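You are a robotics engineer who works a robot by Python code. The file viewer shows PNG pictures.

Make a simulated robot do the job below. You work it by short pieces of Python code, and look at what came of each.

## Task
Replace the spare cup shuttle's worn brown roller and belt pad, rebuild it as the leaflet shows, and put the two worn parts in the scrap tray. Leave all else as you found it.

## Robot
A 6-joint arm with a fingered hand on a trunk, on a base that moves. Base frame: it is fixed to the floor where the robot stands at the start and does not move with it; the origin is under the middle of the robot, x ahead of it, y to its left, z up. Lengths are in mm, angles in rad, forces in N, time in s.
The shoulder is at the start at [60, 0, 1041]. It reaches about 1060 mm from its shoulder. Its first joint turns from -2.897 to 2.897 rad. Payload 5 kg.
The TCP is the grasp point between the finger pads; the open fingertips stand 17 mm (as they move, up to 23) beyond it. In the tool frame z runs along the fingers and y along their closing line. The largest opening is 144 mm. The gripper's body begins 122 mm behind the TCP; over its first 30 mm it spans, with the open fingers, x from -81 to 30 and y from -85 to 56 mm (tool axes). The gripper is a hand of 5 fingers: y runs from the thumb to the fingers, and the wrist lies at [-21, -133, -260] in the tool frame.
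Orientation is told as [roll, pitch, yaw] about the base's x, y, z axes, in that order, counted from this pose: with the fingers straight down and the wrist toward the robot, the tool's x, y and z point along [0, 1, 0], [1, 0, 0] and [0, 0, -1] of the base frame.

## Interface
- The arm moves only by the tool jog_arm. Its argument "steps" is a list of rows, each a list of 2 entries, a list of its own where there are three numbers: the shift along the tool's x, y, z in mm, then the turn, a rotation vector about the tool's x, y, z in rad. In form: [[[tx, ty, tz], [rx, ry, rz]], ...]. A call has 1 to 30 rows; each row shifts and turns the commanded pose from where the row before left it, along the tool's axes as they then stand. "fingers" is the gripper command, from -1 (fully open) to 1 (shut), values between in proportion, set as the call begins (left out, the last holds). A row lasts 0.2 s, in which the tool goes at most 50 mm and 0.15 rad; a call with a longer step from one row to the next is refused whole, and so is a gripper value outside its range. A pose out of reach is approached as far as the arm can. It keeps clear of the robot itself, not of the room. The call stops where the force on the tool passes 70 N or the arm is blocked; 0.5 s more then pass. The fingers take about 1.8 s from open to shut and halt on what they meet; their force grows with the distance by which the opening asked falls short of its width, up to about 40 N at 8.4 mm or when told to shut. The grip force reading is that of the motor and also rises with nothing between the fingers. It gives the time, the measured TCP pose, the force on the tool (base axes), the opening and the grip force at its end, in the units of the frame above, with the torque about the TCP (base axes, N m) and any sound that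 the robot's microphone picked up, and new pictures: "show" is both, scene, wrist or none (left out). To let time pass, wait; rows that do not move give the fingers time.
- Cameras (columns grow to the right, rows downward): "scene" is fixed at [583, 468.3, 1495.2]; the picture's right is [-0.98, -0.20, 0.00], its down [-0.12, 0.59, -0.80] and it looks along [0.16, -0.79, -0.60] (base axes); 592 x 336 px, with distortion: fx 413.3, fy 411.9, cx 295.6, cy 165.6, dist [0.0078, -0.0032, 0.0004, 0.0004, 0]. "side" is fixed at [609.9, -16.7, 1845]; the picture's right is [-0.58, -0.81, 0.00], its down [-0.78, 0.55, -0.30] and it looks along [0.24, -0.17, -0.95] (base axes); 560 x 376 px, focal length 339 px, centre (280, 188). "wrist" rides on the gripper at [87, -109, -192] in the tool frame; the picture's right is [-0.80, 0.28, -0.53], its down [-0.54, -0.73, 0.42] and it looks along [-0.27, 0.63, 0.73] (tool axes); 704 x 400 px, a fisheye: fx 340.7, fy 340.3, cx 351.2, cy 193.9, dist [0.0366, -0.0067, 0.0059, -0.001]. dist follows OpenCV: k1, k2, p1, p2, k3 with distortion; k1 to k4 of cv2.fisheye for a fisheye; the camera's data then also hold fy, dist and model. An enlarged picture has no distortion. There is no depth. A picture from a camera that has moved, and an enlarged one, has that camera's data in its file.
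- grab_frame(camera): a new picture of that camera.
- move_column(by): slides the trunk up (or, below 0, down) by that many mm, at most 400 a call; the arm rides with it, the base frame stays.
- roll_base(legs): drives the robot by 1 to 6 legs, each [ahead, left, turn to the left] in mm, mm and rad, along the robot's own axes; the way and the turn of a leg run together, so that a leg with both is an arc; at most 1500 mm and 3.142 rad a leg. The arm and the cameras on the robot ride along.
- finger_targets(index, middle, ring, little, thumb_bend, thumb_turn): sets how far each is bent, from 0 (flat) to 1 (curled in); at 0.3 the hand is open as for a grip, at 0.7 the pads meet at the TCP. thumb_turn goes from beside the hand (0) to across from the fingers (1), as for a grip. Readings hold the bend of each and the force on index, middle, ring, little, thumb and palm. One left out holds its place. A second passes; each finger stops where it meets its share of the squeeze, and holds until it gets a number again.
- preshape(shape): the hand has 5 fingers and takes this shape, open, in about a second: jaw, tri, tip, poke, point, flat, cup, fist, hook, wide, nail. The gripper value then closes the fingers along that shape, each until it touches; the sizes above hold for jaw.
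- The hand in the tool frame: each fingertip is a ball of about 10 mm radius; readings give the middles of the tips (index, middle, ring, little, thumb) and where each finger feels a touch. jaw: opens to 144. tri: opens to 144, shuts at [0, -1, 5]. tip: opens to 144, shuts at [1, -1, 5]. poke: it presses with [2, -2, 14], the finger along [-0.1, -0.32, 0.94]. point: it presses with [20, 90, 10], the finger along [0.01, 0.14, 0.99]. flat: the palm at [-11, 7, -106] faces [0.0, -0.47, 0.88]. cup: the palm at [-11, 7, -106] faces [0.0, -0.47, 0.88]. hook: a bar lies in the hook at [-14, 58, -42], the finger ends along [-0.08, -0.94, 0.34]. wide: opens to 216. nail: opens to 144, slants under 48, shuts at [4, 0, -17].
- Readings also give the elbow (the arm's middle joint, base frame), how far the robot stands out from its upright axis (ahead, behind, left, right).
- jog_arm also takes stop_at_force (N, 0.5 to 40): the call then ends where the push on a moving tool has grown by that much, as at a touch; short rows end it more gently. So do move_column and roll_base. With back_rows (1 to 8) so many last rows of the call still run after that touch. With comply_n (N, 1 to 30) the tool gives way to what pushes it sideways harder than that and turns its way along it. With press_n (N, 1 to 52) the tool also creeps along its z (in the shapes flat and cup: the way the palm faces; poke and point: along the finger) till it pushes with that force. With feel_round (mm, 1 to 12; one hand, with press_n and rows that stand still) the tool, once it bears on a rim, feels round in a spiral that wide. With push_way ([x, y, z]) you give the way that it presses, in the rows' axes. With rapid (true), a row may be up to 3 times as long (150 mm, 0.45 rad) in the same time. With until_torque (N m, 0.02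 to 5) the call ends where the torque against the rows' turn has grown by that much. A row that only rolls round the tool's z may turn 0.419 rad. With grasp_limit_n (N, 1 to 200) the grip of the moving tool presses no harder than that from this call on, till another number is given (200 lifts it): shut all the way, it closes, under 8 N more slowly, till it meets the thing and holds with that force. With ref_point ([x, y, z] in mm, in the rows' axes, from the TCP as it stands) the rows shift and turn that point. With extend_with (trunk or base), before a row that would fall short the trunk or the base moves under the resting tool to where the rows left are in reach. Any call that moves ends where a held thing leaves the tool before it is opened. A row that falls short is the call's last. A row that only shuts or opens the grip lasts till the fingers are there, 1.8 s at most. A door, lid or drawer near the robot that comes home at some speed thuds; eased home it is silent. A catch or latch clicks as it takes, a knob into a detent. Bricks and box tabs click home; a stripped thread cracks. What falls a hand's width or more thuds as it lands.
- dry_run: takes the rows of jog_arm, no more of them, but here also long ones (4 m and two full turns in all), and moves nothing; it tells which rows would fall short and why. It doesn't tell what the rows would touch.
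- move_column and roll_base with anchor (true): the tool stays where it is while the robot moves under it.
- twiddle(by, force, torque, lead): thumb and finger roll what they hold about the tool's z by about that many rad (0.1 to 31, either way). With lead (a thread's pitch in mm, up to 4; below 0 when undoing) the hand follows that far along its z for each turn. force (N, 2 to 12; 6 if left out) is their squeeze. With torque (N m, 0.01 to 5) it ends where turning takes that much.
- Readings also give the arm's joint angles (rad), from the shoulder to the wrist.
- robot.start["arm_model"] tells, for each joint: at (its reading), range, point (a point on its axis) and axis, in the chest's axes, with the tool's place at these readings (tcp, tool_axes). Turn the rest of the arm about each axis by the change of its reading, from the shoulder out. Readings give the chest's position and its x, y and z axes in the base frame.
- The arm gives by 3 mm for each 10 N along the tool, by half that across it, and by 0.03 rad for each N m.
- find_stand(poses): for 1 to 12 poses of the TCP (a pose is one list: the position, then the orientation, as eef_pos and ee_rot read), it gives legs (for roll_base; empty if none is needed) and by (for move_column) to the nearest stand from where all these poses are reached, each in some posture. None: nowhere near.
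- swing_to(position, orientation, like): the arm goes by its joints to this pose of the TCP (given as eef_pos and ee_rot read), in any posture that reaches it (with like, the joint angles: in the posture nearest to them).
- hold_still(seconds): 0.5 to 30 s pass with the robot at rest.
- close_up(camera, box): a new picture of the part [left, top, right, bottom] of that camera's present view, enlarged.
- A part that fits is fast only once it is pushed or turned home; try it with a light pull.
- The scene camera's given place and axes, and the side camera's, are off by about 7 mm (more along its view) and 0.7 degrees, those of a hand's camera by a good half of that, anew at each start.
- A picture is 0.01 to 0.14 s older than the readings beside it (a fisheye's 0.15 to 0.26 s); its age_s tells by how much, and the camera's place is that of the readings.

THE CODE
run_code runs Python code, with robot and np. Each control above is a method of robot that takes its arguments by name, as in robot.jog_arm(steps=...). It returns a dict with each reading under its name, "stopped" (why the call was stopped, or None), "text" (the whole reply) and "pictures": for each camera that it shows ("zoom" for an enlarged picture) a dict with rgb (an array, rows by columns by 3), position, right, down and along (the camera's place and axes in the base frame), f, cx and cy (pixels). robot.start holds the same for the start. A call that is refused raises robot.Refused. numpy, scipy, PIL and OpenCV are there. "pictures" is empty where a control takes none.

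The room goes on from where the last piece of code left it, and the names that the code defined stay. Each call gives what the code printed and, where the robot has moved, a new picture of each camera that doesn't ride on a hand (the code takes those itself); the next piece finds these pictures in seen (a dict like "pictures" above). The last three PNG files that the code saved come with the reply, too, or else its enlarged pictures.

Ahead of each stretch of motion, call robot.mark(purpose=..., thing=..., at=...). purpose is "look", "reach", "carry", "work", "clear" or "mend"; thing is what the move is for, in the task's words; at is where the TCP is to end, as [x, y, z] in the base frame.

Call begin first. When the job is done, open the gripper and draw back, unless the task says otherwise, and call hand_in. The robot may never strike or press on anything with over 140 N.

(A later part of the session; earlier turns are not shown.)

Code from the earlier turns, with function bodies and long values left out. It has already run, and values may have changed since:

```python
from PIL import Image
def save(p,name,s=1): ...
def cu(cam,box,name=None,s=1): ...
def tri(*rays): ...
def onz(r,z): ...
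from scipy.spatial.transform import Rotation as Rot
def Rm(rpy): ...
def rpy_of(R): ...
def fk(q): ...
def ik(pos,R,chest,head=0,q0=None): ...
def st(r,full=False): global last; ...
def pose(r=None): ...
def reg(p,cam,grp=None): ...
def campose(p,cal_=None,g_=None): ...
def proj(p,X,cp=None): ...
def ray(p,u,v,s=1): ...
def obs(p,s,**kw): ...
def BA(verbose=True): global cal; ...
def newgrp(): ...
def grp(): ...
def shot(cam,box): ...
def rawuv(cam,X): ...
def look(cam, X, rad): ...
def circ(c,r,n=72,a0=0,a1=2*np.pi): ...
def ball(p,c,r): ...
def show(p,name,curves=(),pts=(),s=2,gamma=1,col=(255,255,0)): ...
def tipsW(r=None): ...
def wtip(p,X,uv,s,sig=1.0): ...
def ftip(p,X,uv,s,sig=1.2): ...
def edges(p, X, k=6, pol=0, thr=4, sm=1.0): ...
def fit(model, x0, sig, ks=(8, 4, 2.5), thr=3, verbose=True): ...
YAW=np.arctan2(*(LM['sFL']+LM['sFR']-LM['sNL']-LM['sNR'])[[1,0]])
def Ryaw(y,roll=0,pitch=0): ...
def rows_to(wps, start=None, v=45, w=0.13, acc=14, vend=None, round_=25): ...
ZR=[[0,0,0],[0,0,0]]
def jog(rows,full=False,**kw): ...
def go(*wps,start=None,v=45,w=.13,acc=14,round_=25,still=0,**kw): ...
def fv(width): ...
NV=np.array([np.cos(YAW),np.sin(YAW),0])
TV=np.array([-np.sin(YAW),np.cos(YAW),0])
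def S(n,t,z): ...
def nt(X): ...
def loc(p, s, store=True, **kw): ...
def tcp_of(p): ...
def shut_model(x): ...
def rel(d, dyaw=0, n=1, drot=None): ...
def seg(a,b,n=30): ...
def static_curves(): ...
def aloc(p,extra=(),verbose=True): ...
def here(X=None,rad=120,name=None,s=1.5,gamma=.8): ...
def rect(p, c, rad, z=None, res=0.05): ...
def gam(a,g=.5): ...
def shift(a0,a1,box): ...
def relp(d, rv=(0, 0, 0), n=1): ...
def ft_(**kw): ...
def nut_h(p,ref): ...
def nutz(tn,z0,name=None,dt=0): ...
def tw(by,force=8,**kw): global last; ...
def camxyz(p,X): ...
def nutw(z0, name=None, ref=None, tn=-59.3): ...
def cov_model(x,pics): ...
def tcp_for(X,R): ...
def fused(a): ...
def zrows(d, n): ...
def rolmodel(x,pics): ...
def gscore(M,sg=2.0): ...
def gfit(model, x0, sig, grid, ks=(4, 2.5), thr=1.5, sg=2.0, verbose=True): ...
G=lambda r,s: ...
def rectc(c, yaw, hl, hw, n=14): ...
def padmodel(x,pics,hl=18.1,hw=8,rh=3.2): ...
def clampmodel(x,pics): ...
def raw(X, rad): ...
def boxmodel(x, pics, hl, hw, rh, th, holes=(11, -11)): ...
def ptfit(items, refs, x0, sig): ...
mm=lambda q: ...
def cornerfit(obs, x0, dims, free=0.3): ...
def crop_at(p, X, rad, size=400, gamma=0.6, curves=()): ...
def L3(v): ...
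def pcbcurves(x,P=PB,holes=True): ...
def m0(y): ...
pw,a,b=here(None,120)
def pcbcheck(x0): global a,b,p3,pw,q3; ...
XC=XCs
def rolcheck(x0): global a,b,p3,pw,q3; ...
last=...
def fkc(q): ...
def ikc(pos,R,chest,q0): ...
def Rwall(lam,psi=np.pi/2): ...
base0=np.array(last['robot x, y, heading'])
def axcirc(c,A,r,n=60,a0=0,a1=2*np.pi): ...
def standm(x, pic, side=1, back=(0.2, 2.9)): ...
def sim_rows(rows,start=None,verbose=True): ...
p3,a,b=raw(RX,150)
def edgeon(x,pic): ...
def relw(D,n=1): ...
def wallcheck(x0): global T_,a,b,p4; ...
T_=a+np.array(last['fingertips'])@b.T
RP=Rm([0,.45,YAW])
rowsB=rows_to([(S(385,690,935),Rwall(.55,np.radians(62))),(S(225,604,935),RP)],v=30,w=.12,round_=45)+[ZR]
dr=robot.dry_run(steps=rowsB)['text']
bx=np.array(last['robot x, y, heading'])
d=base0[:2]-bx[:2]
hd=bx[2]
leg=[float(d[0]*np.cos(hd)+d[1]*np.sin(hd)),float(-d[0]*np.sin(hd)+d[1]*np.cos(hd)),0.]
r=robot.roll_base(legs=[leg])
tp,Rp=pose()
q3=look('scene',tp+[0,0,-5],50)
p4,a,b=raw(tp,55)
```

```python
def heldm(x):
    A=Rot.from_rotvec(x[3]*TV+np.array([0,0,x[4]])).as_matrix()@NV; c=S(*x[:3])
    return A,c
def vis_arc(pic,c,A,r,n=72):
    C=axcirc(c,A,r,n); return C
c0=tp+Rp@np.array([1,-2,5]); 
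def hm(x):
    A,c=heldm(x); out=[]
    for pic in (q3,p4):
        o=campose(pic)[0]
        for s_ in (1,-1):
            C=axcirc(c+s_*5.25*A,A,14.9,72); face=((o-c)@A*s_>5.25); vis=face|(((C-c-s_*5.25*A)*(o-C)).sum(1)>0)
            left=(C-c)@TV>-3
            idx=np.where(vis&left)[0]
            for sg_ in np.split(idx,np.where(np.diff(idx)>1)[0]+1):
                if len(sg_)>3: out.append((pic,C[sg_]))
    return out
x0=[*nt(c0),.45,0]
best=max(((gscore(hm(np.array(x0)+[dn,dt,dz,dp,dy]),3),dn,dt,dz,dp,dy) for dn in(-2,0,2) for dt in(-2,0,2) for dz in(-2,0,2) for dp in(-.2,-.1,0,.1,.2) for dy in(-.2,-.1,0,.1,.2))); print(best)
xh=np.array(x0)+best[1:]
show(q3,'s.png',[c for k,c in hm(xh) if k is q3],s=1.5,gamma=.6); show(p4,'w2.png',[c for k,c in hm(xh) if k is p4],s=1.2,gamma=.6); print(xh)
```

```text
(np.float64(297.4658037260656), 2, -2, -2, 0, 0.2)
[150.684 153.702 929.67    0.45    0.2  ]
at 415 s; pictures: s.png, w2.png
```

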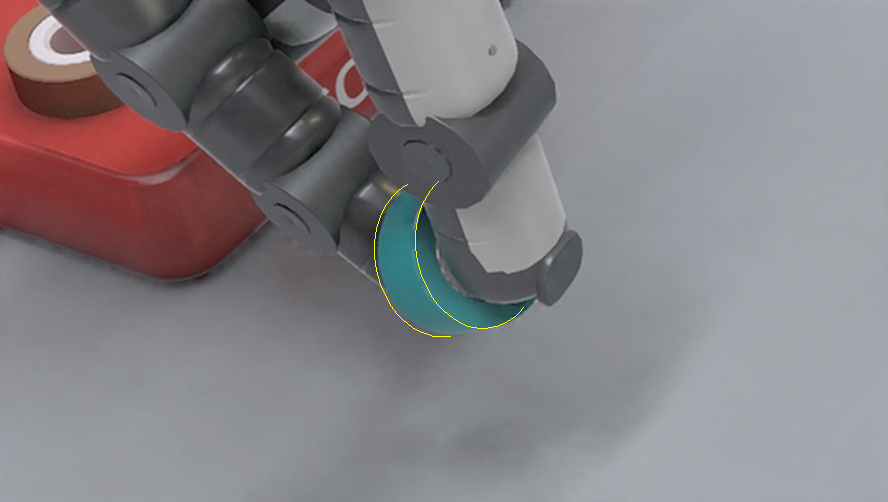

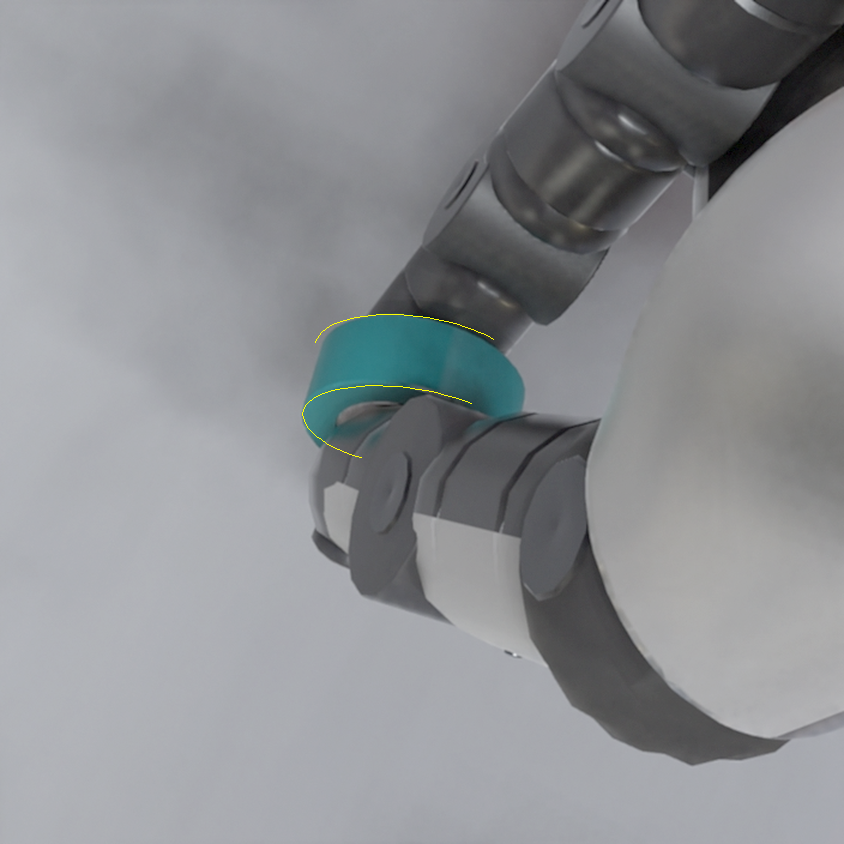

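```python
robot.mark(purpose='mend',thing='new roller',at=S(128,160,902).tolist())
RU=Rm([0,-.03,YAW])
r=go((S(128,160,909),RU),v=30,w=.12)
r=jog(relp((0,0,-10),n=7),stop_at_force=1.5)
tp,Rp=pose()
q3=look('scene',tp+[0,0,-5],50); show(q3,'s.png',s=1.5,gamma=.6)
p4,a,b=raw(tp,55); show(p4,'w2.png',s=1.2,gamma=.6); print(nt(tp),last['fingertips'])
```

```text
t 416.7 pos [960.4, -41.9, 908.4] rot [-0.001, -0.033, -0.263] F [-0.4, -0.8, 0.3] T [0.0, -0.01, -0.01] w 3.8 gf 4.8 ff [5.2, 0.0, 0.0, 0.1, 5.0, 0.1] stop None 
  >> ['touch: [[2.4, 4.2, 3.8], -, -, -, [1.2, -6.4, 2.9]]', "joints allow a turn about the tool's z of: [2.269, 0.0]"]
t 418.8 pos [960.2, -40.4, 898.7] rot [-0.001, -0.031, -0.263] F [-0.8, 0.2, 0.8] T [-0.04, 0.02, -0.01] w 3.8 gf 5.2 ff [5.2, 0.1, 0.0, 0.0, 5.2, 0.0] stop stopped in row 7: the force on the tool changed by as much as was asked; the commanded pose now lies on the row's line, as far along as the tool got 
  >> ['touch: [[2.4, 4.3, 4.5], -, -, -, [1.2, -5.9, 2.8]]', "joints allow a turn about the tool's z of: [2.269, 0.0]"]
[127.44  159.272 898.7  ] [[2.1, 10.2, 5.9], [-12.0, -4.0, -81.2], [-35.8, -6.5, -90.3], [-52.1, -9.2, -97.4], [0.7, -14.3, 4.2]]
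at 419 s; pictures: scene, side, s.png, w2.png
```

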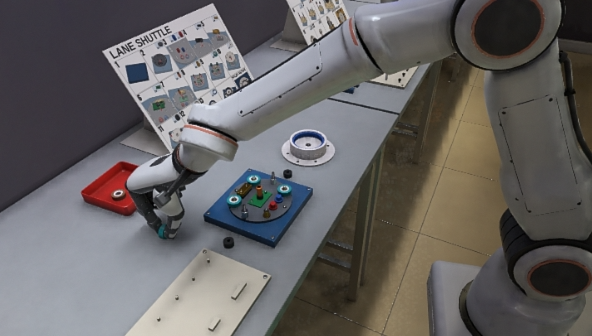

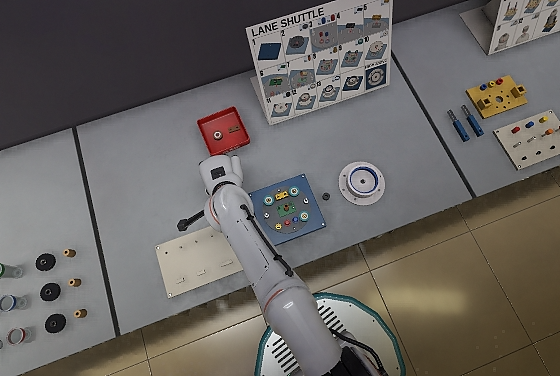

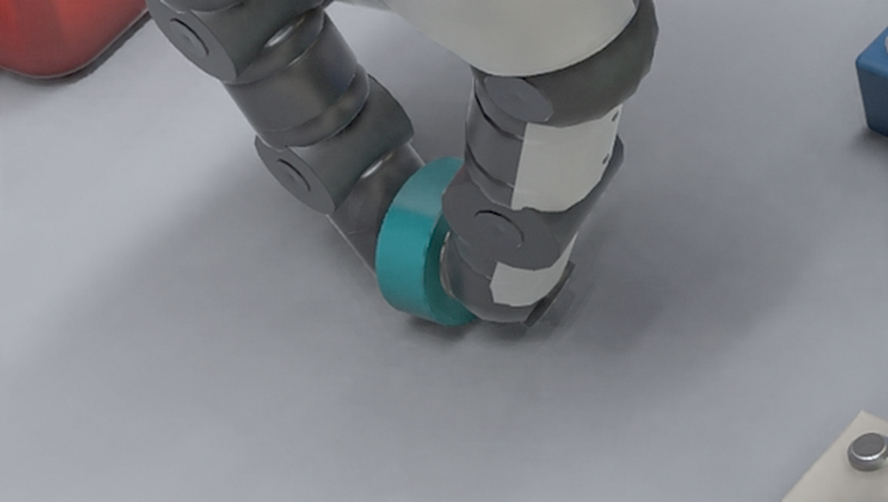

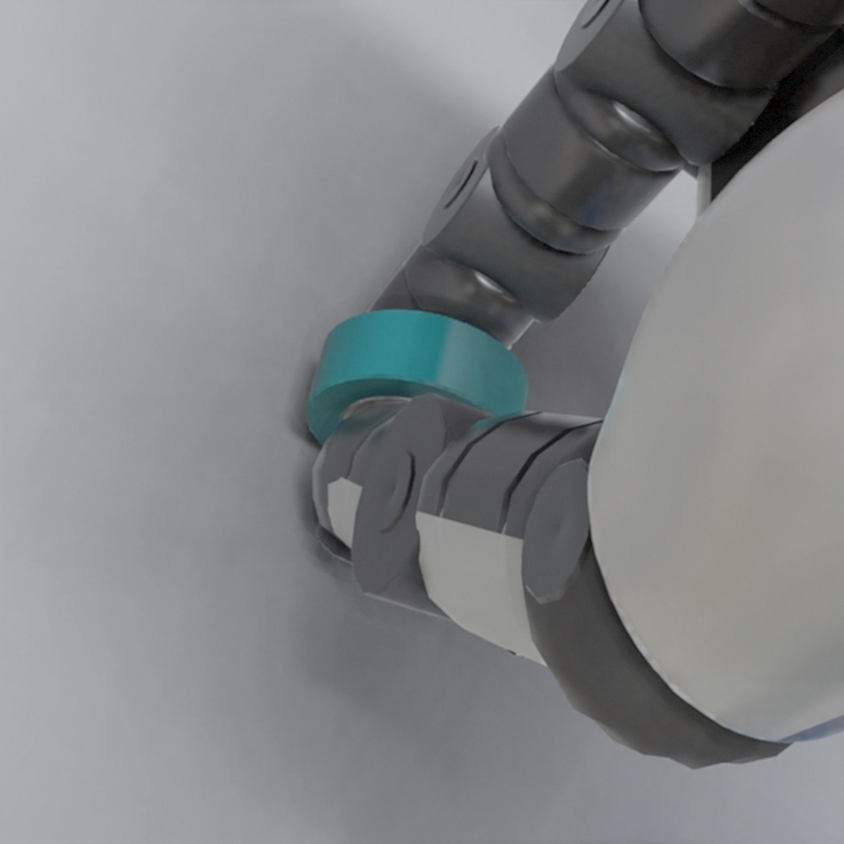

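```python
r=jog(relp((0,0,1.2))+[ZR],fingers=fv(32))
print(r['fingertips'])
q3=look('scene',tp+[0,0,-5],50); show(q3,'s.png',s=1.2,gamma=.6)
tp,Rp=pose()
r=go((tp+[0,0,13],None),(tp+L3([23,2.5,13]),None),v=6,acc=4,round_=4,still=2)
tp,Rp=pose()
q3=look('scene',tp+[0,0,-15],55); show(q3,'s2.png',s=1.2,gamma=.6)
p4,a,b=raw(tp+[0,0,-15],55); show(p4,'w2.png',s=1.2,gamma=.6); print(nt(tp),last['fingertips'])
```

```text
t 419.7 pos [961.9, -42.1, 900.8] rot [-0.001, -0.031, -0.263] F [0.9, -0.9, 0.2] T [0.01, -0.02, 0.02] w 9.3 gf 0.1 ff [0.0, 0.0, 0.1, 0.0, 0.0, 0.0] stop None 
  >> ["joints allow a turn about the tool's z of: [2.269, 0.0]"]
[[1.5, 12.8, 6.1], [-12.0, -4.0, -81.2], [-35.8, -6.5, -90.3], [-52.1, -9.2, -97.4], [-0.3, -17.8, 4.0]]
t 421.9 pos [983.8, -45.2, 913.3] rot [-0.001, -0.031, -0.263] F [1.4, 0.0, 0.3] T [0.0, 0.03, 0.02] w 32.4 gf 0.0 ff [0.0, 0.1, 0.0, 0.0, 0.0, 0.0] stop None 
  >> ['mean force: [-0.03, 0.06, 0.04]', "joints allow a turn about the tool's z of: [2.094, 0.0]"]
[151.48  160.716 913.3  ] [[0.0, 25.9, 5.7], [-12.1, -6.4, -66.8], [-35.3, -9.8, -79.2], [-50.8, -11.8, -87.4], [0.2, -28.7, 4.2]]
at 422 s; pictures: scene, side, s.png, s2.png, w2.png
```

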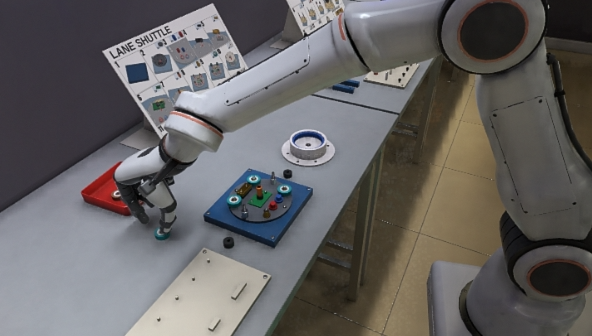

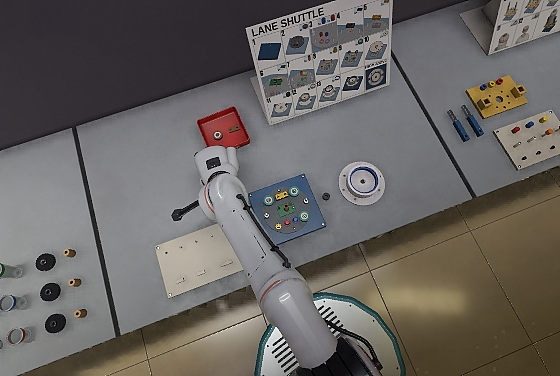

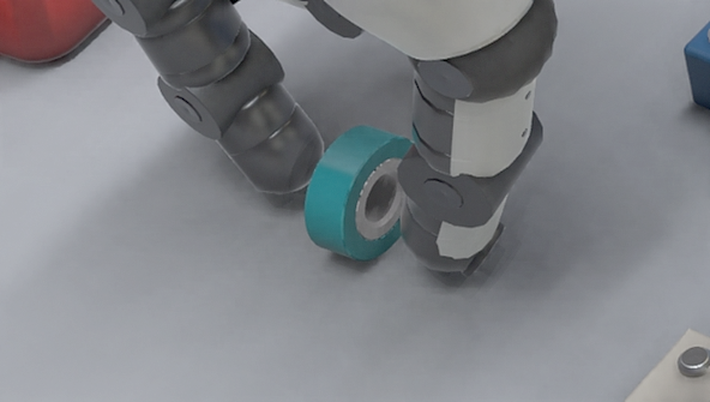

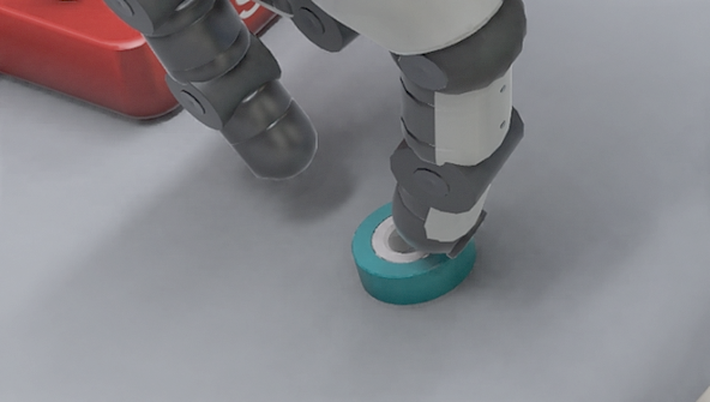

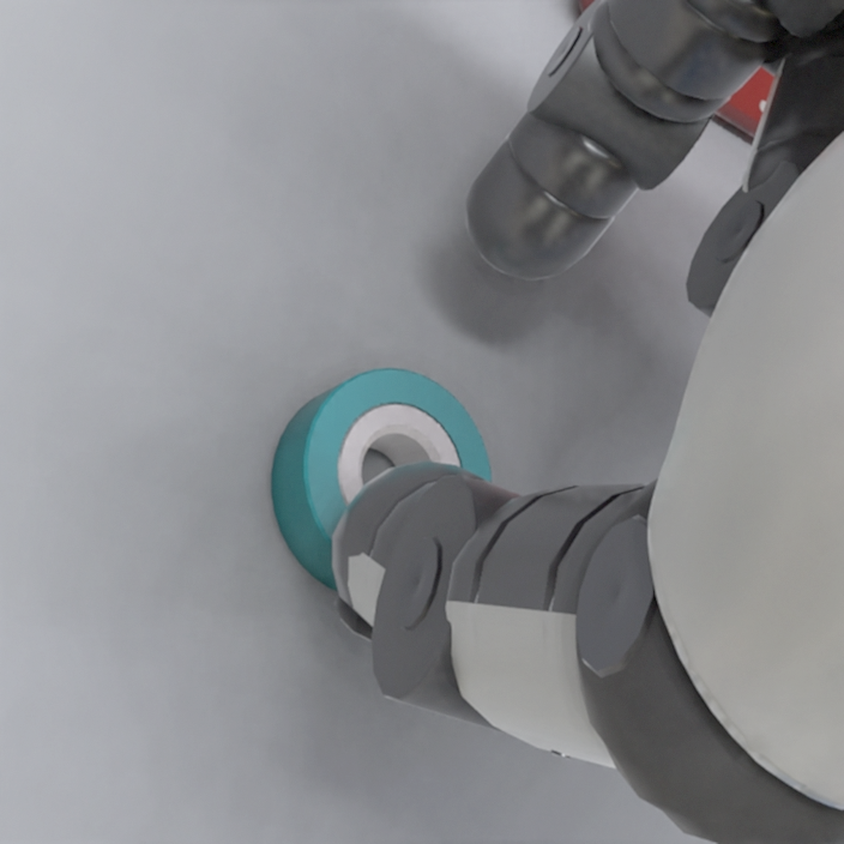

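```python
x0=nt(onz(ray(p4,398,465,1.2),891.9)); print(x0)
xw=gfit(lambda x:rolmodel(x,[p4,q3]),[*x0,0,0],[3,3,1,.003,.003],{0:np.arange(-3,3.1,1),1:np.arange(-3,3.1,1)},ks=(6,3),sg=3)
rolX=S(*xw[:3])
RN2=Rm([0,-.025,YAW]); PR=np.array([3.4,-1.6,-17.2])
robot.mark(purpose='reach',thing='new roller',at=(rolX-RN2@PR).tolist())
tgt=rolX-RN2@PR; tgt[2]=922
tp,Rp=pose()
r=go((tp+L3([-3,0,7]),None),(tgt+L3([.5,.5,0]),RN2),v=25,round_=6)
r=robot.preshape(shape='nail'); st(r); newgrp()
r=jog([ZR]*3+zrows((0,0,-8),2),fingers=fv(42),grasp_limit_n=200)
r=jog(zrows((0,0,-25),3)+[ZR,ZR]); print(r['fingertips'])
def flatcheck(x0,zs=.05):
    global p4,q3,a,b,T_
    X=S(*x0[:3]); p4,a,b=raw(X,45); q3=look('scene',X+[0,0,15],60); T_=a+np.array(last['fingertips'])@b.T
    x=gfit(lambda x:rolmodel(x,[p4]),x0,[3,3,zs,.003 if zs<.1 else .04,.003 if zs<.1 else .04],{0:np.arange(-3,3.1,1),1:np.arange(-3,3.1,1)},ks=(6,3),sg=3)
    print('roller in tool',b.T@(S(*x[:3])-a),'tips',np.array(last['fingertips'])[[0,4]].tolist(),'TCP',nt(a),nt(pose()[0]))
    show(p4,'w2.png',[c for k,c in rolmodel(x,[p4])]+[ball(p4,T_[i],9.5) for i in (0,4)],s=1.3,gamma=.6); show(q3,'s.png',[c for k,c in rolmodel(x,[q3])],s=1.5,gamma=.6); return x
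xw=flatcheck([xw[0],xw[1],891.9,0,0])
```

```text
[139.574 160.616 891.9  ]
fit [136.569 161.206 895.753   0.001  -0.022] n 133 med 0.58 sd [0.4   0.296 0.747 0.007 0.012]
t 422.8 pos [970.6, -44.7, 923.0] rot [0.0, -0.027, -0.257] F [1.1, -0.3, 0.7] T [0.08, 0.06, 0.02] w 32.4 gf 0.1 ff [0.0, 0.1, 0.0, 0.1, 0.0, 0.1] stop None 
  >> ["joints allow a turn about the tool's z of: [2.094, 0.0]"]
t 423.7 pos [970.1, -44.5, 922.9] rot [0.002, -0.023, -0.255] F [0.2, -0.2, -0.1] T [-0.01, 0.04, 0.01] w 139.5 gf 0.1 ff [0.1, 0.1, 0.0, 0.0, 0.1, 0.0] stop None 
t 426.8 pos [969.5, -44.4, 914.5] rot [0.002, -0.023, -0.255] F [-0.7, 0.5, 1.4] T [-0.05, 0.04, 0.03] w 46.1 gf 0.2 ff [0.0, 0.0, 0.0, 0.0, 0.1, 0.0] stop None 
  >> ["joints allow a turn about the tool's z of: [2.269, 0.0]"]
t 427.9 pos [971.4, -43.7, 889.9] rot [0.002, -0.023, -0.255] F [-0.2, 1.0, 0.1] T [-0.02, 0.03, 0.0] w 46.0 gf 0.1 ff [0.0, 0.0, 0.1, 0.0, 0.0, 0.0] stop None 
  >> ['mean force: [0.37, -0.54, 0.21]', "joints allow a turn about the tool's z of: [2.269, 0.0]"]
[[2.5, 30.4, -16.0], [-11.8, -5.3, -66.5], [-35.3, -9.8, -79.2], [-50.8, -11.8, -87.4], [2.3, -33.0, -16.4]]
fit [136.663 158.92  891.912  -0.008  -0.003] n 117 med 0.42 sd [0.082 0.069 0.113 0.008 0.007]
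roller in tool [ 1.124 -0.984 -2.526] tips [[2.5, 30.4, -16.0], [2.3, -33.0, -16.4]] TCP [137.701 157.804 889.404] [139.113 158.97  889.9  ]
at 428 s; pictures: scene, side, w2.png, s.png
```

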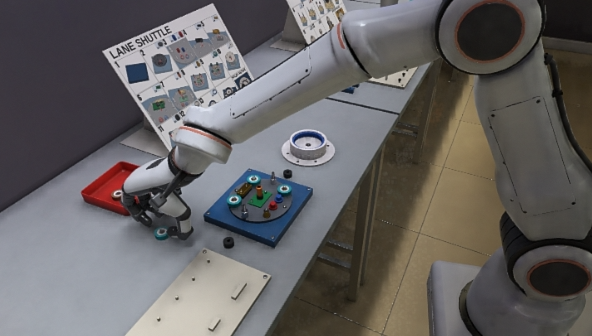

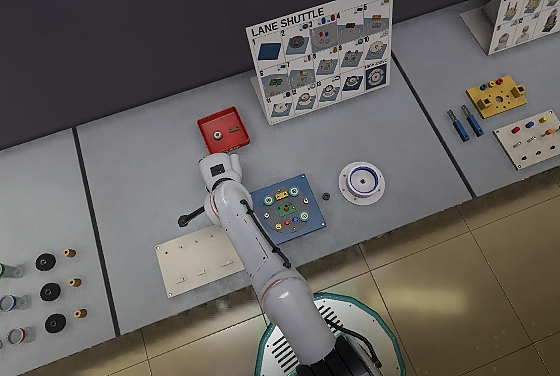

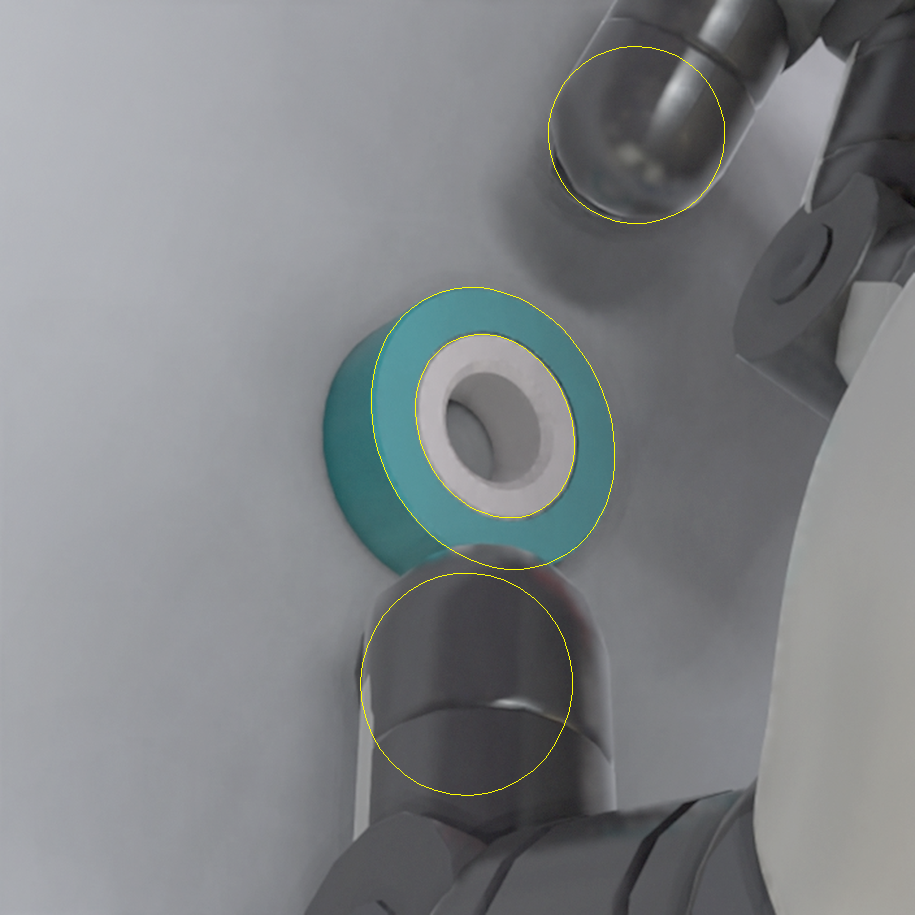

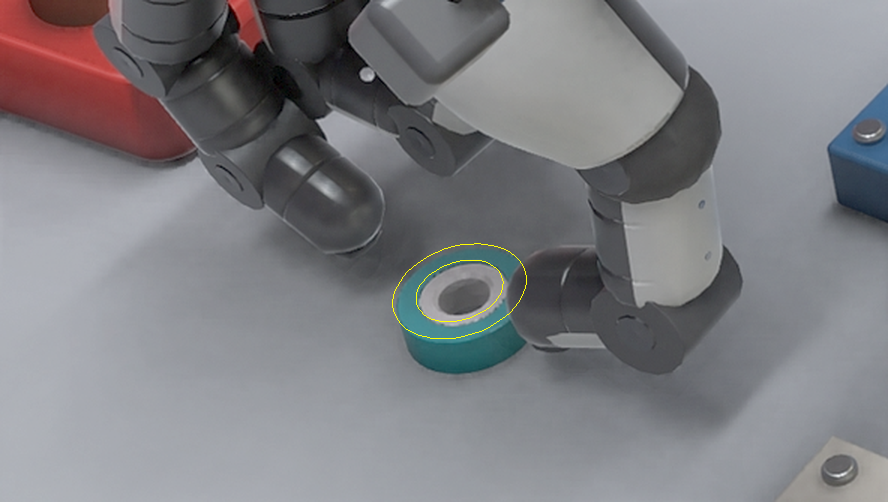

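```python
X_,e=tri(ray(p4,802,263,1.3),ray(q3,420,145,1.5)); print('middle DIP disc in tool',b.T@(X_-a),e)
r=jog(relp((0,-1.4,-10),n=2))
r=jog(relp((0,0,-7),n=5),stop_at_force=2)
xw=flatcheck([xw[0],xw[1],891.9,0,0])
```

```text
middle DIP disc in tool [-21.171  27.383 -16.864] [0.3 0.3]
t 428.8 pos [970.3, -44.1, 878.5] rot [0.002, -0.023, -0.255] F [-0.2, -0.1, 0.0] T [-0.02, -0.01, 0.0] w 46.0 gf 0.0 ff [0.1, 0.0, 0.1, 0.1, 0.0, 0.1] stop None 
  >> ["joints allow a turn about the tool's z of: [0.0, 0.0]"]
t 430.3 pos [970.9, -45.6, 873.7] rot [0.002, -0.023, -0.255] F [0.4, 0.8, -0.6] T [0.02, 0.0, -0.02] w 40.8 gf 0.0 ff [0.0, 0.0, 0.0, 0.0, 0.0, 0.1] stop stopped in row 5: the force on the tool changed by as much as was asked; the commanded pose now lies on the row's line, as far along as the tool got 
  >> ["joints allow a turn about the tool's z of: [0.0, 0.0]"]
fit [136.12  159.865 891.9    -0.     -0.001] n 120 med 0.39 sd [0.081 0.066 0.105 0.005 0.005]
roller in tool [  2.791  -1.704 -17.95 ] tips [[2.5, 30.4, -16.0], [3.3, -33.2, -17.9]] TCP [138.251 157.148 873.984] [139.119 157.005 873.7  ]
at 430 s; pictures: scene, side, w2.png, s.png
```

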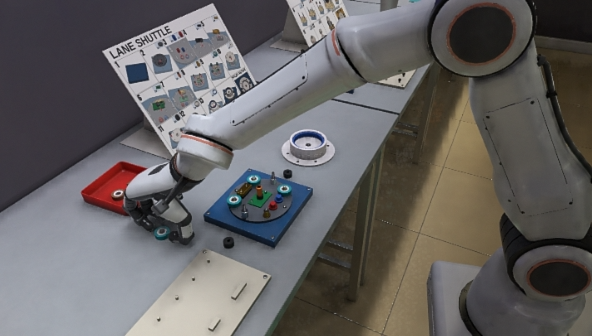

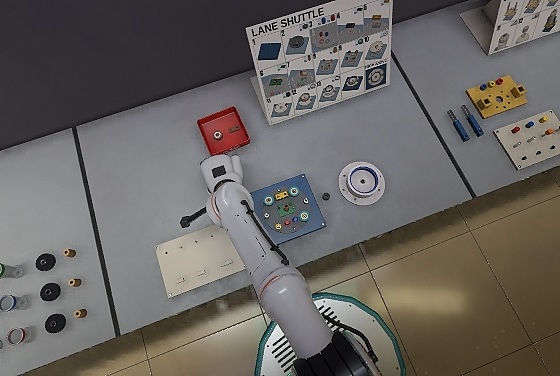

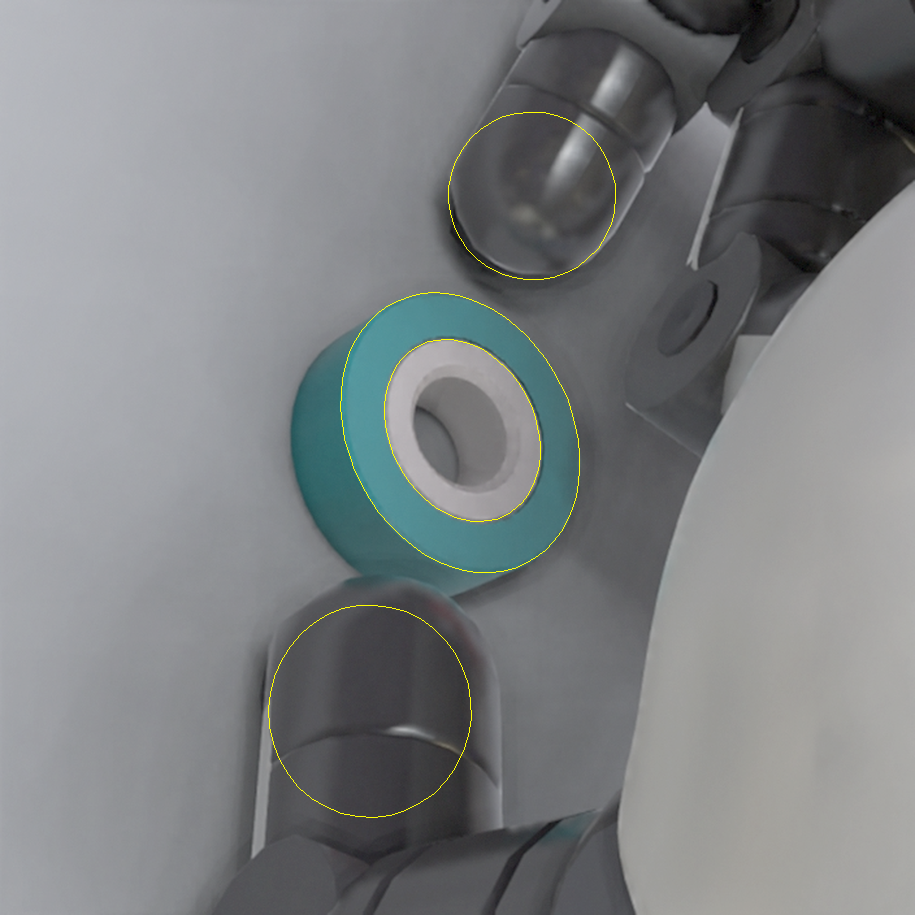

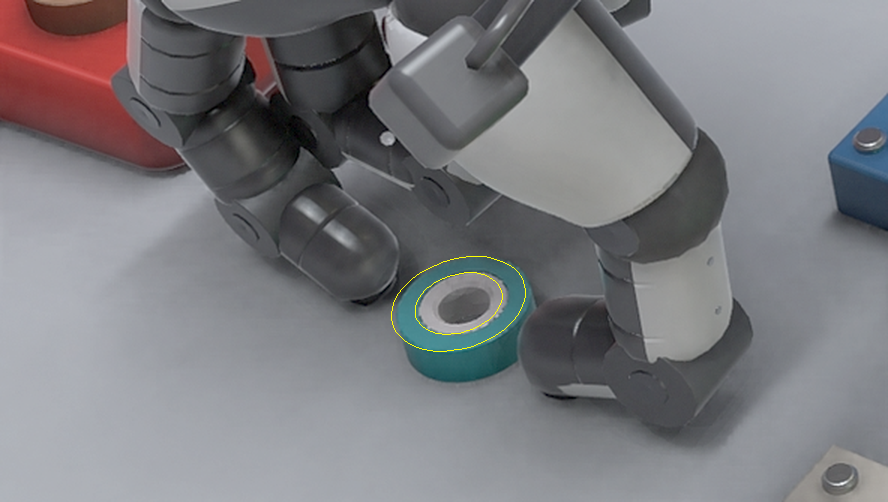

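```python
r=jog([ZR]*3,press_n=3)
r=jog([ZR]*7,fingers=1,grasp_limit_n=5,press_n=3)
xw=flatcheck([xw[0],xw[1],891.9,0,0])
```

```text
t 431.2 pos [971.6, -46.3, 874.7] rot [0.002, -0.023, -0.255] F [0.3, -1.4, 3.0] T [0.01, 0.01, -0.01] w 41.1 gf 0.1 ff [1.1, 0.0, 0.0, 0.1, 2.1, 0.1] stop None 
  >> ['mean force: [-0.45, 0.11, 2.12]', 'touch: [[7.3, 26.5, -4.8], -, -, -, [-0.8, -28.8, -7.2]]', "joints allow a turn about the tool's z of: [0.0, 0.0]"]
t 433.1 pos [971.5, -46.4, 874.3] rot [0.002, -0.025, -0.255] F [0.1, 0.0, 2.7] T [0.02, 0.04, 0.0] w 24.8 gf 4.8 ff [5.4, 0.1, 0.0, 0.1, 6.3, 0.0] stop None 
  >> ['mean force: [-0.04, -0.2, 2.98]', 'touch: [[3.8, 14.5, -15.4], -, -, -, [2.8, -17.7, -14.0]]', "joints allow a turn about the tool's z of: [0.0, 0.0]"]
fit [137.177 159.55  891.914  -0.018   0.   ] n 111 med 0.45 sd [0.096 0.071 0.116 0.007 0.005]
roller in tool [  2.129  -0.663 -17.945] tips [[4.4, 21.4, -16.3], [3.3, -24.3, -18.1]] TCP [138.245 157.463 873.983] [139.905 156.386 874.3  ]
at 433 s; pictures: scene, side, w2.png, s.png
```

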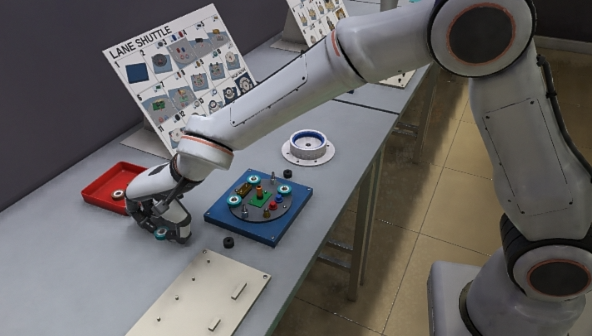

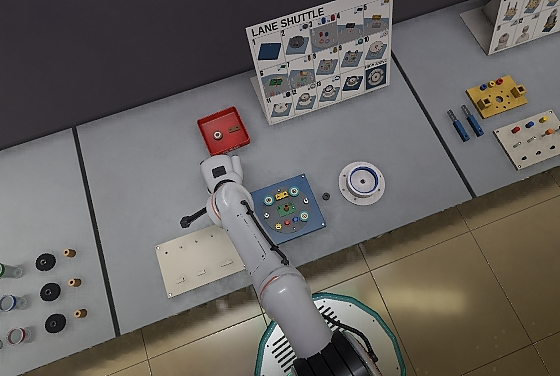

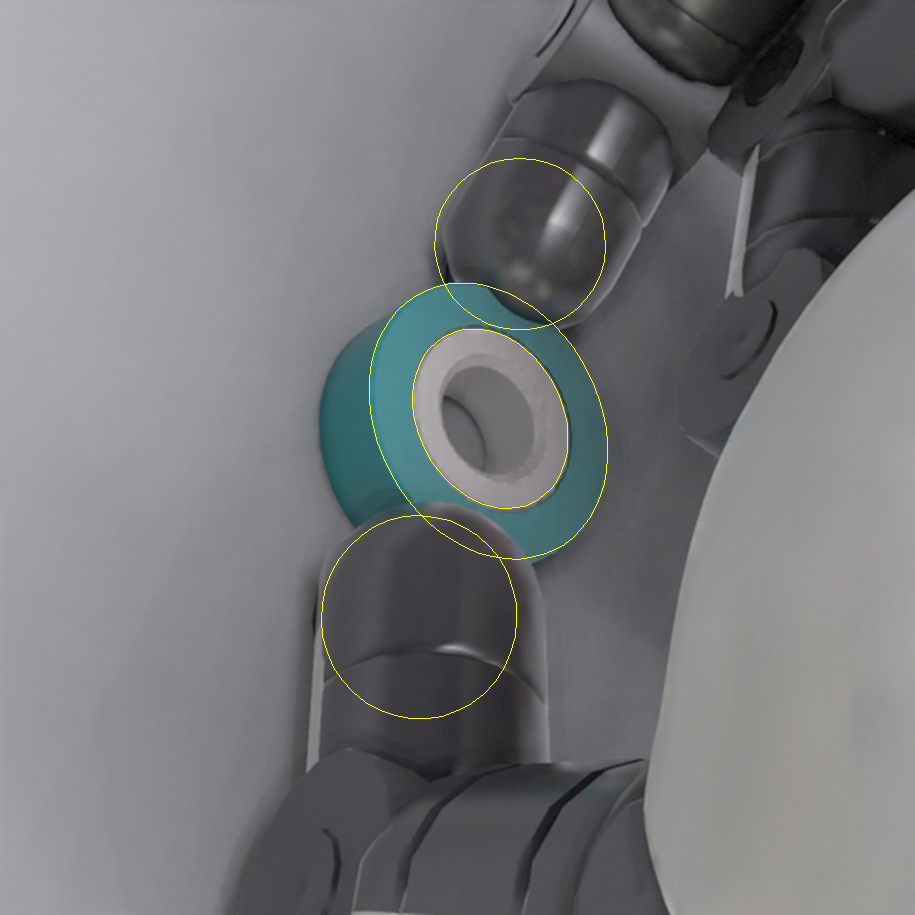

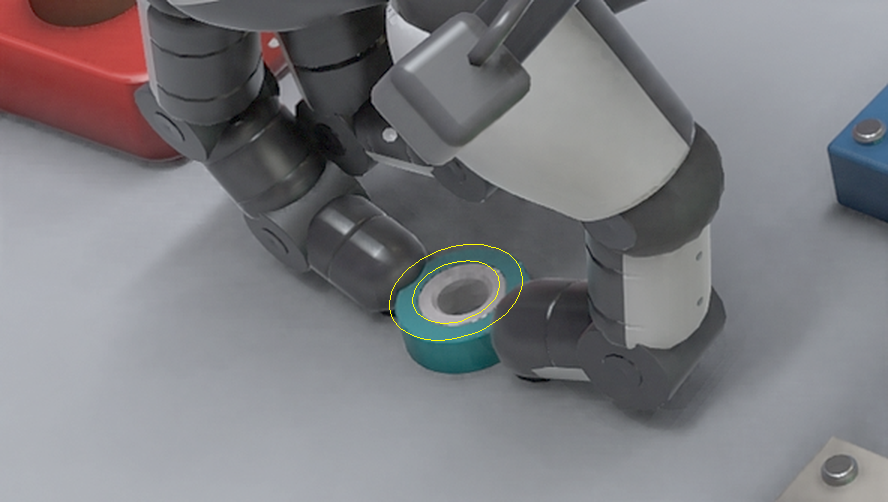

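```python
robot.mark(purpose='carry',thing='new roller',at=S(-38,37,903).tolist())
def intool():
    p,a_,b_=raw(pose()[0]+[0,0,17],45); c_=nt(a_+b_@np.array([2.2,-.7,-17.9]))
    x=gfit(lambda x:rolmodel(x,[p]),[*c_,0,0],[2,2,.5,.04,.04],{0:np.arange(-2,2.1,1),1:np.arange(-2,2.1,1)},ks=(6,3),sg=3,verbose=False)
    print('in tool',b_.T@(S(*x[:3])-a_),'tilt',x[3:]); return p,x
r=jog(relp((0,0,6),n=2)+[ZR,ZR]); pA,xA=intool()
r=robot.hold_still(seconds=1.5); st(r); newgrp(); print(r['touch']); pB,xB=intool()
W=Image.new('RGB',(1300,650)); W.paste(crop_at(pA,S(*xA[:3]),35,650,curves=[c for k,c in rolmodel(xA,[pA])]),(0,0)); W.paste(crop_at(pB,S(*xB[:3]),35,650,curves=[c for k,c in rolmodel(xB,[pB])]),(650,0)); W.save('cmp.png')
```

```text
t 434.3 pos [971.5, -45.4, 878.5] rot [0.002, -0.023, -0.255] F [0.7, 0.6, -0.2] T [0.0, -0.01, 0.0] w 24.1 gf 4.8 ff [4.1, 0.1, 0.1, 0.0, 4.2, 0.0] stop None 
  >> ['mean force: [0.19, 0.01, 0.23]', 'touch: [[3.3, 12.9, -15.8], -, -, -, [4.5, -15.8, -15.3]]', "joints allow a turn about the tool's z of: [0.0, 0.0]"]
in tool [  2.594  -1.093 -18.218] tilt [-0.001  0.006]
t 435.8 pos [971.4, -45.3, 878.3] rot [0.002, -0.023, -0.255] F [0.2, 0.4, -0.2] T [0.0, -0.01, -0.02] w 24.1 gf 5.0 ff [4.3, 0.1, 0.0, 0.0, 4.2, 0.0] stop None 
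[[2.9, 12.5, -15.6], None, None, None, [4.0, -15.6, -15.9]]
in tool [  2.547  -1.037 -18.135] tilt [-0.     0.004]
at 436 s; pictures: scene, side, cmp.png
```

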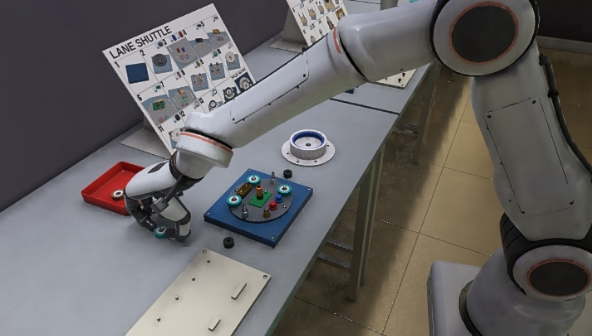

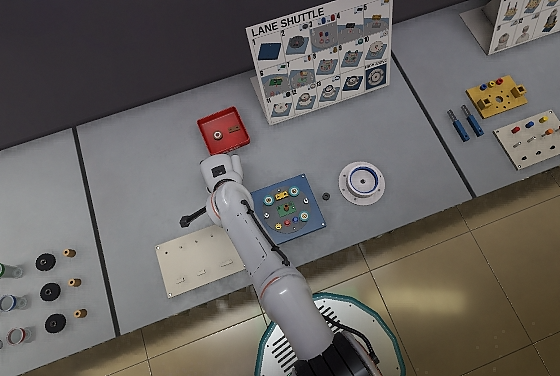

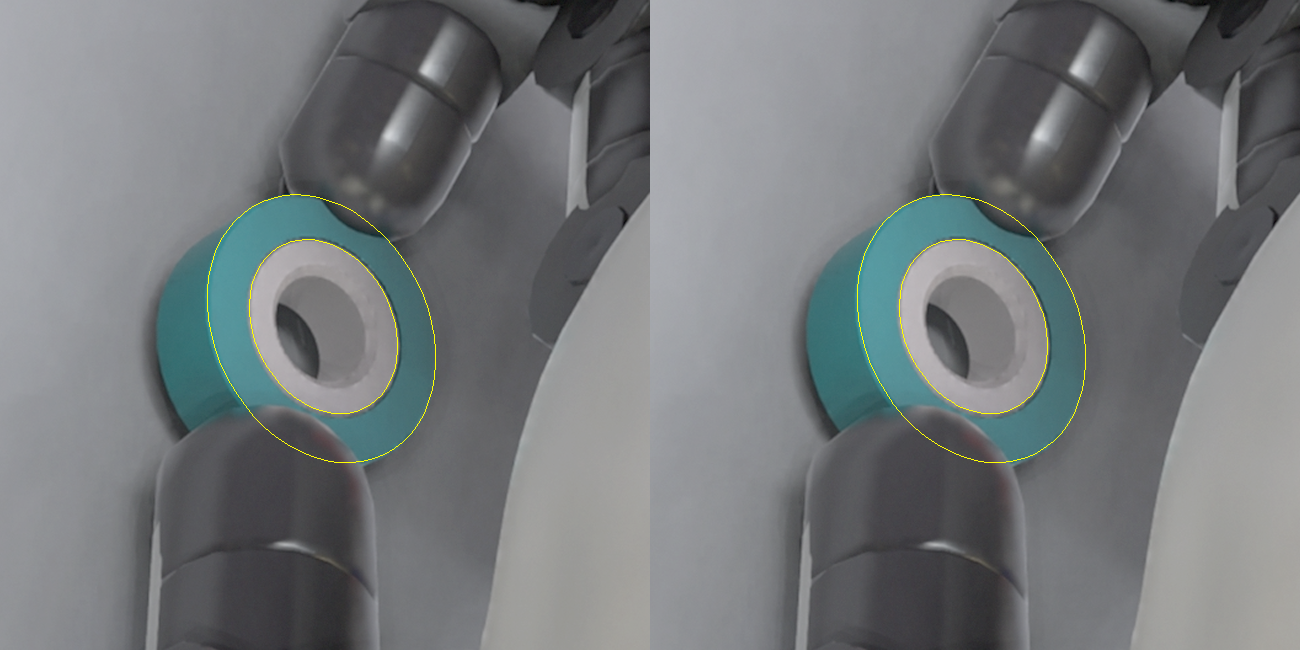

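```python
rT=np.array([2.55,-1.05,-18.15])
tp,Rp=pose(); RC=Rm([0.002,-.025,YAW+.006])
tgt=S(-39.2+1.1,39.1+1.1,941.8)-RC@rT
mid=tp+L3([-25,-15,0]); mid[2]=tgt[2]+20
r=go((mid,None),(tgt+[0,0,20],RC),(tgt,RC),v=20,acc=6,round_=20,still=2)
def rolcheck(x0):
    global pw,a,b,p3,q3
    pw,a,b=here(None,120); X=S(-39,39,x0[2]-8)
    p3=look('wrist',X,45); q3=look('scene',X+L3([15,-10,10]),65)
    x=gfit(lambda x:rolmodel(x,[p3,q3]),x0,[2,2,1,.05,.05],{0:np.arange(-2,2.1,.5),1:np.arange(-2,2.1,.5),2:[-1,0,1]},ks=(5,3),sg=3)
    bp=[circ(S(-39.2,39.1,926),1.5,12),circ(S(-39.2,39.1,920.5),4.5,20)]
    show(p3,'w.png',[c for k,c in rolmodel(x,[p3])]+bp,s=1.3,gamma=.65); show(q3,'s.png',[c for k,c in rolmodel(x,[q3])]+bp,s=1.8,gamma=.6); print('by hand',nt(a+b@rT),'TCP',fused(a)); return x
tp,Rp=pose()
if r['stopped'] is None: xr=rolcheck([*(nt(tp+Rp@rT)-[1.1,1.1,.3]),0,0])
```

```text
t 440.3 pos [768.4, -114.7, 924.9] rot [0.002, -0.023, -0.255] F [0.8, -0.2, -0.1] T [0.0, 0.02, 0.01] w 24.1 gf 5.3 ff [4.3, 0.1, 0.0, 0.0, 4.1, 0.0] stop None 
  >> ['mean force: [-0.19, 0.11, 0.0]', 'touch: [[2.8, 12.4, -16.6], -, -, -, [4.4, -16.3, -16.3]]', "joints allow a turn about the tool's z of: [0.0, 0.0]"]
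aloc [-1.784 -0.443 -1.236  0.371 -0.035 -1.331] n 224 med 0.33 TCP [-39.657  36.839 923.034] [  1.583 -23.357   4.741]
fit [-40.094  38.529 939.729  -0.009  -0.006] n 229 med 0.75 sd [0.273 0.217 0.406 0.008 0.009]
by hand [-41.143  39.353 941.158] TCP [-39.701  36.867 923.973]
at 440 s; pictures: scene, side, w.png, s.png
```

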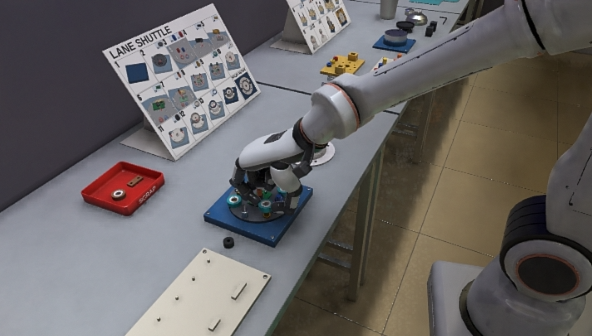

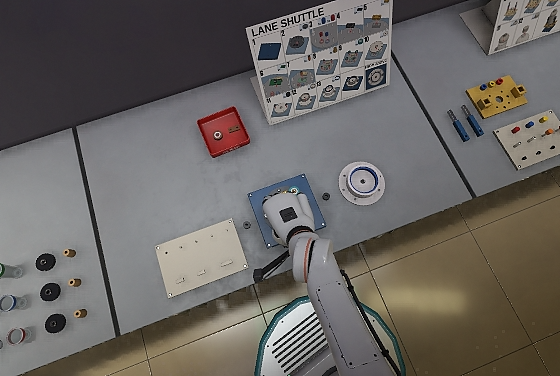

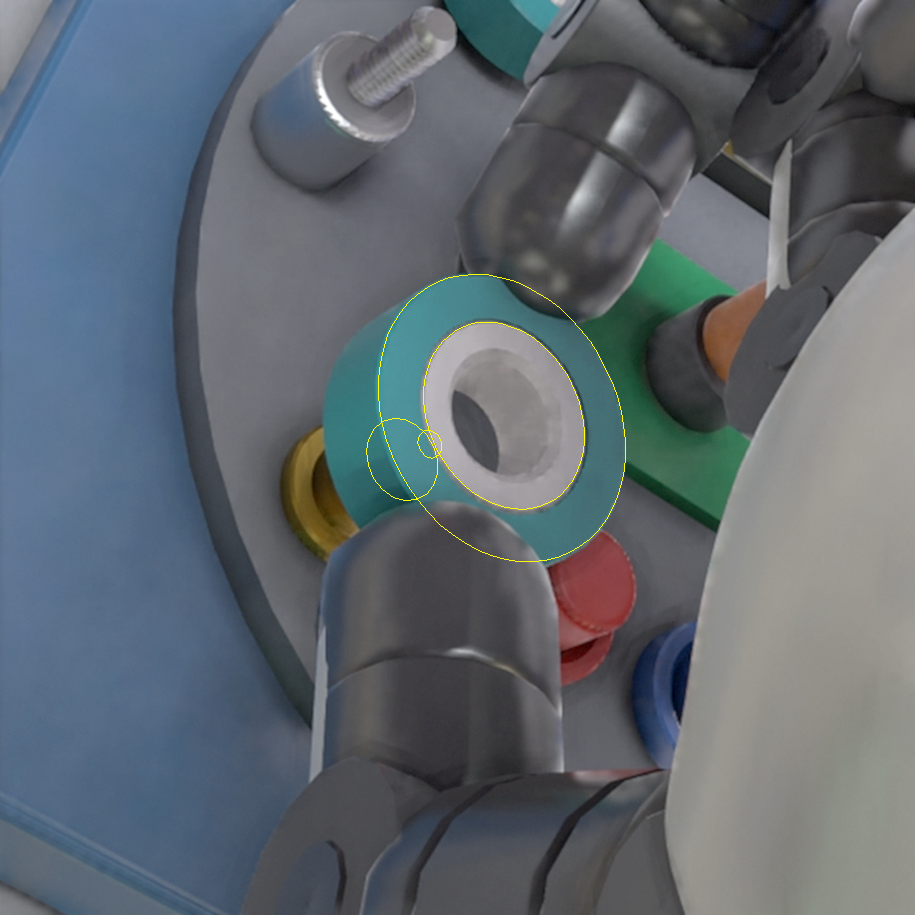

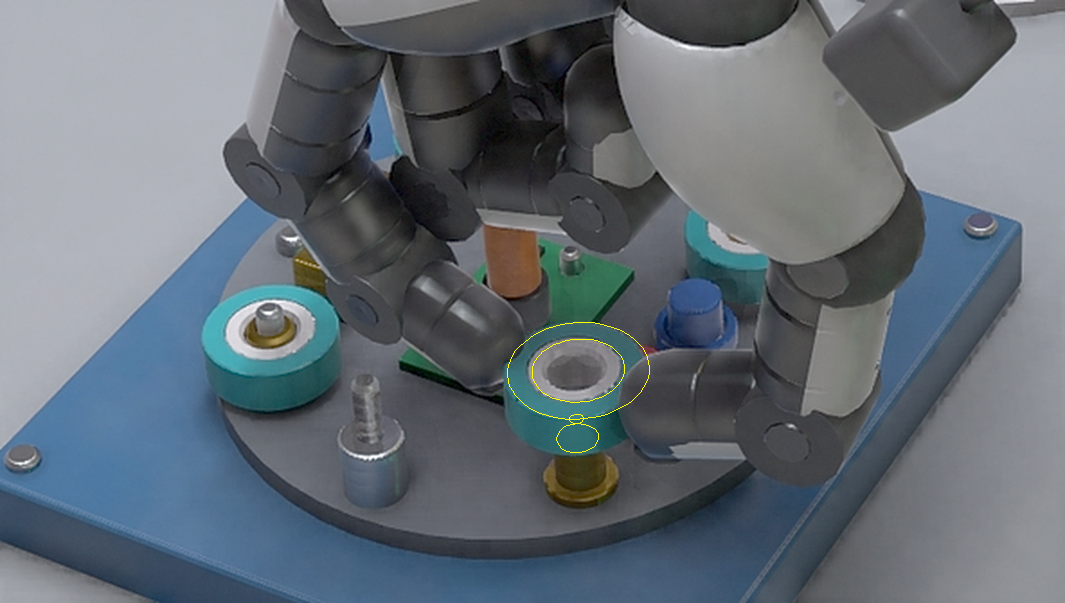

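```python
def on_t(r_,tv):
    o,d=r_; return o+d*((tv-nt(o)[1])/(d@TV))
for nm,uv,tv in [('mid PIP',(440,200),30),('mid DIP',(588,213),30),('ring',(528,108),8),('idx DIP',(365,308),51),('idx PIP',(263,180),52)]:
    X_=on_t(ray(q3,*uv,1.8),tv); print(nm,nt(X_),b.T@(X_-a))
pw2=look('wrist',S(0,25,915),135); a2,b2=aloc(pw2)
show(pw2,'w.png',static_curves()+[circ(S(0,59.3,937.5),2.4,16),circ(S(-39.2,39.1,909.5),7.5,30)],s=1.6,gamma=.7)
print(len(XC),[np.round(nt(c.mean(0)),1) for c in XC])
xs_=fit(lambda x:rolmodel(x,[q3]),[-39.5,39.5,942.1,0,0],[2,2,.02,.01,.01],ks=(5,3),thr=1.5)
```

```text
mid PIP [ -2.976  30.    966.007] [ -6.946  37.642 -42.116]
mid DIP [-39.378  30.    976.03 ] [ -6.756   1.485 -52.987]
ring [-12.238   8.    978.374] [-28.882  28.567 -54.734]
idx DIP [  3.824  51.    949.676] [ 13.995  44.158 -25.596]
idx PIP [ 25.587  52.    977.195] [ 14.935  66.563 -52.598]
aloc [-1.657 -0.518 -1.398  0.306 -0.111 -1.273] n 225 med 0.36 TCP [-39.493  36.798 922.885] [  1.539 -23.447   4.8  ]
4 [array([-49.5,  22.7, 906.6]), array([ 39.2,  39.2, 920.5]), array([ 39.2, -39. , 920.5]), array([-38.6, -39.1, 920.5])]
fit [-40.481  40.761 942.1    -0.005  -0.003] n 112 med 0.18 sd [0.12  0.117 0.043 0.011 0.014]
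at 440 s; pictures: w.png
```

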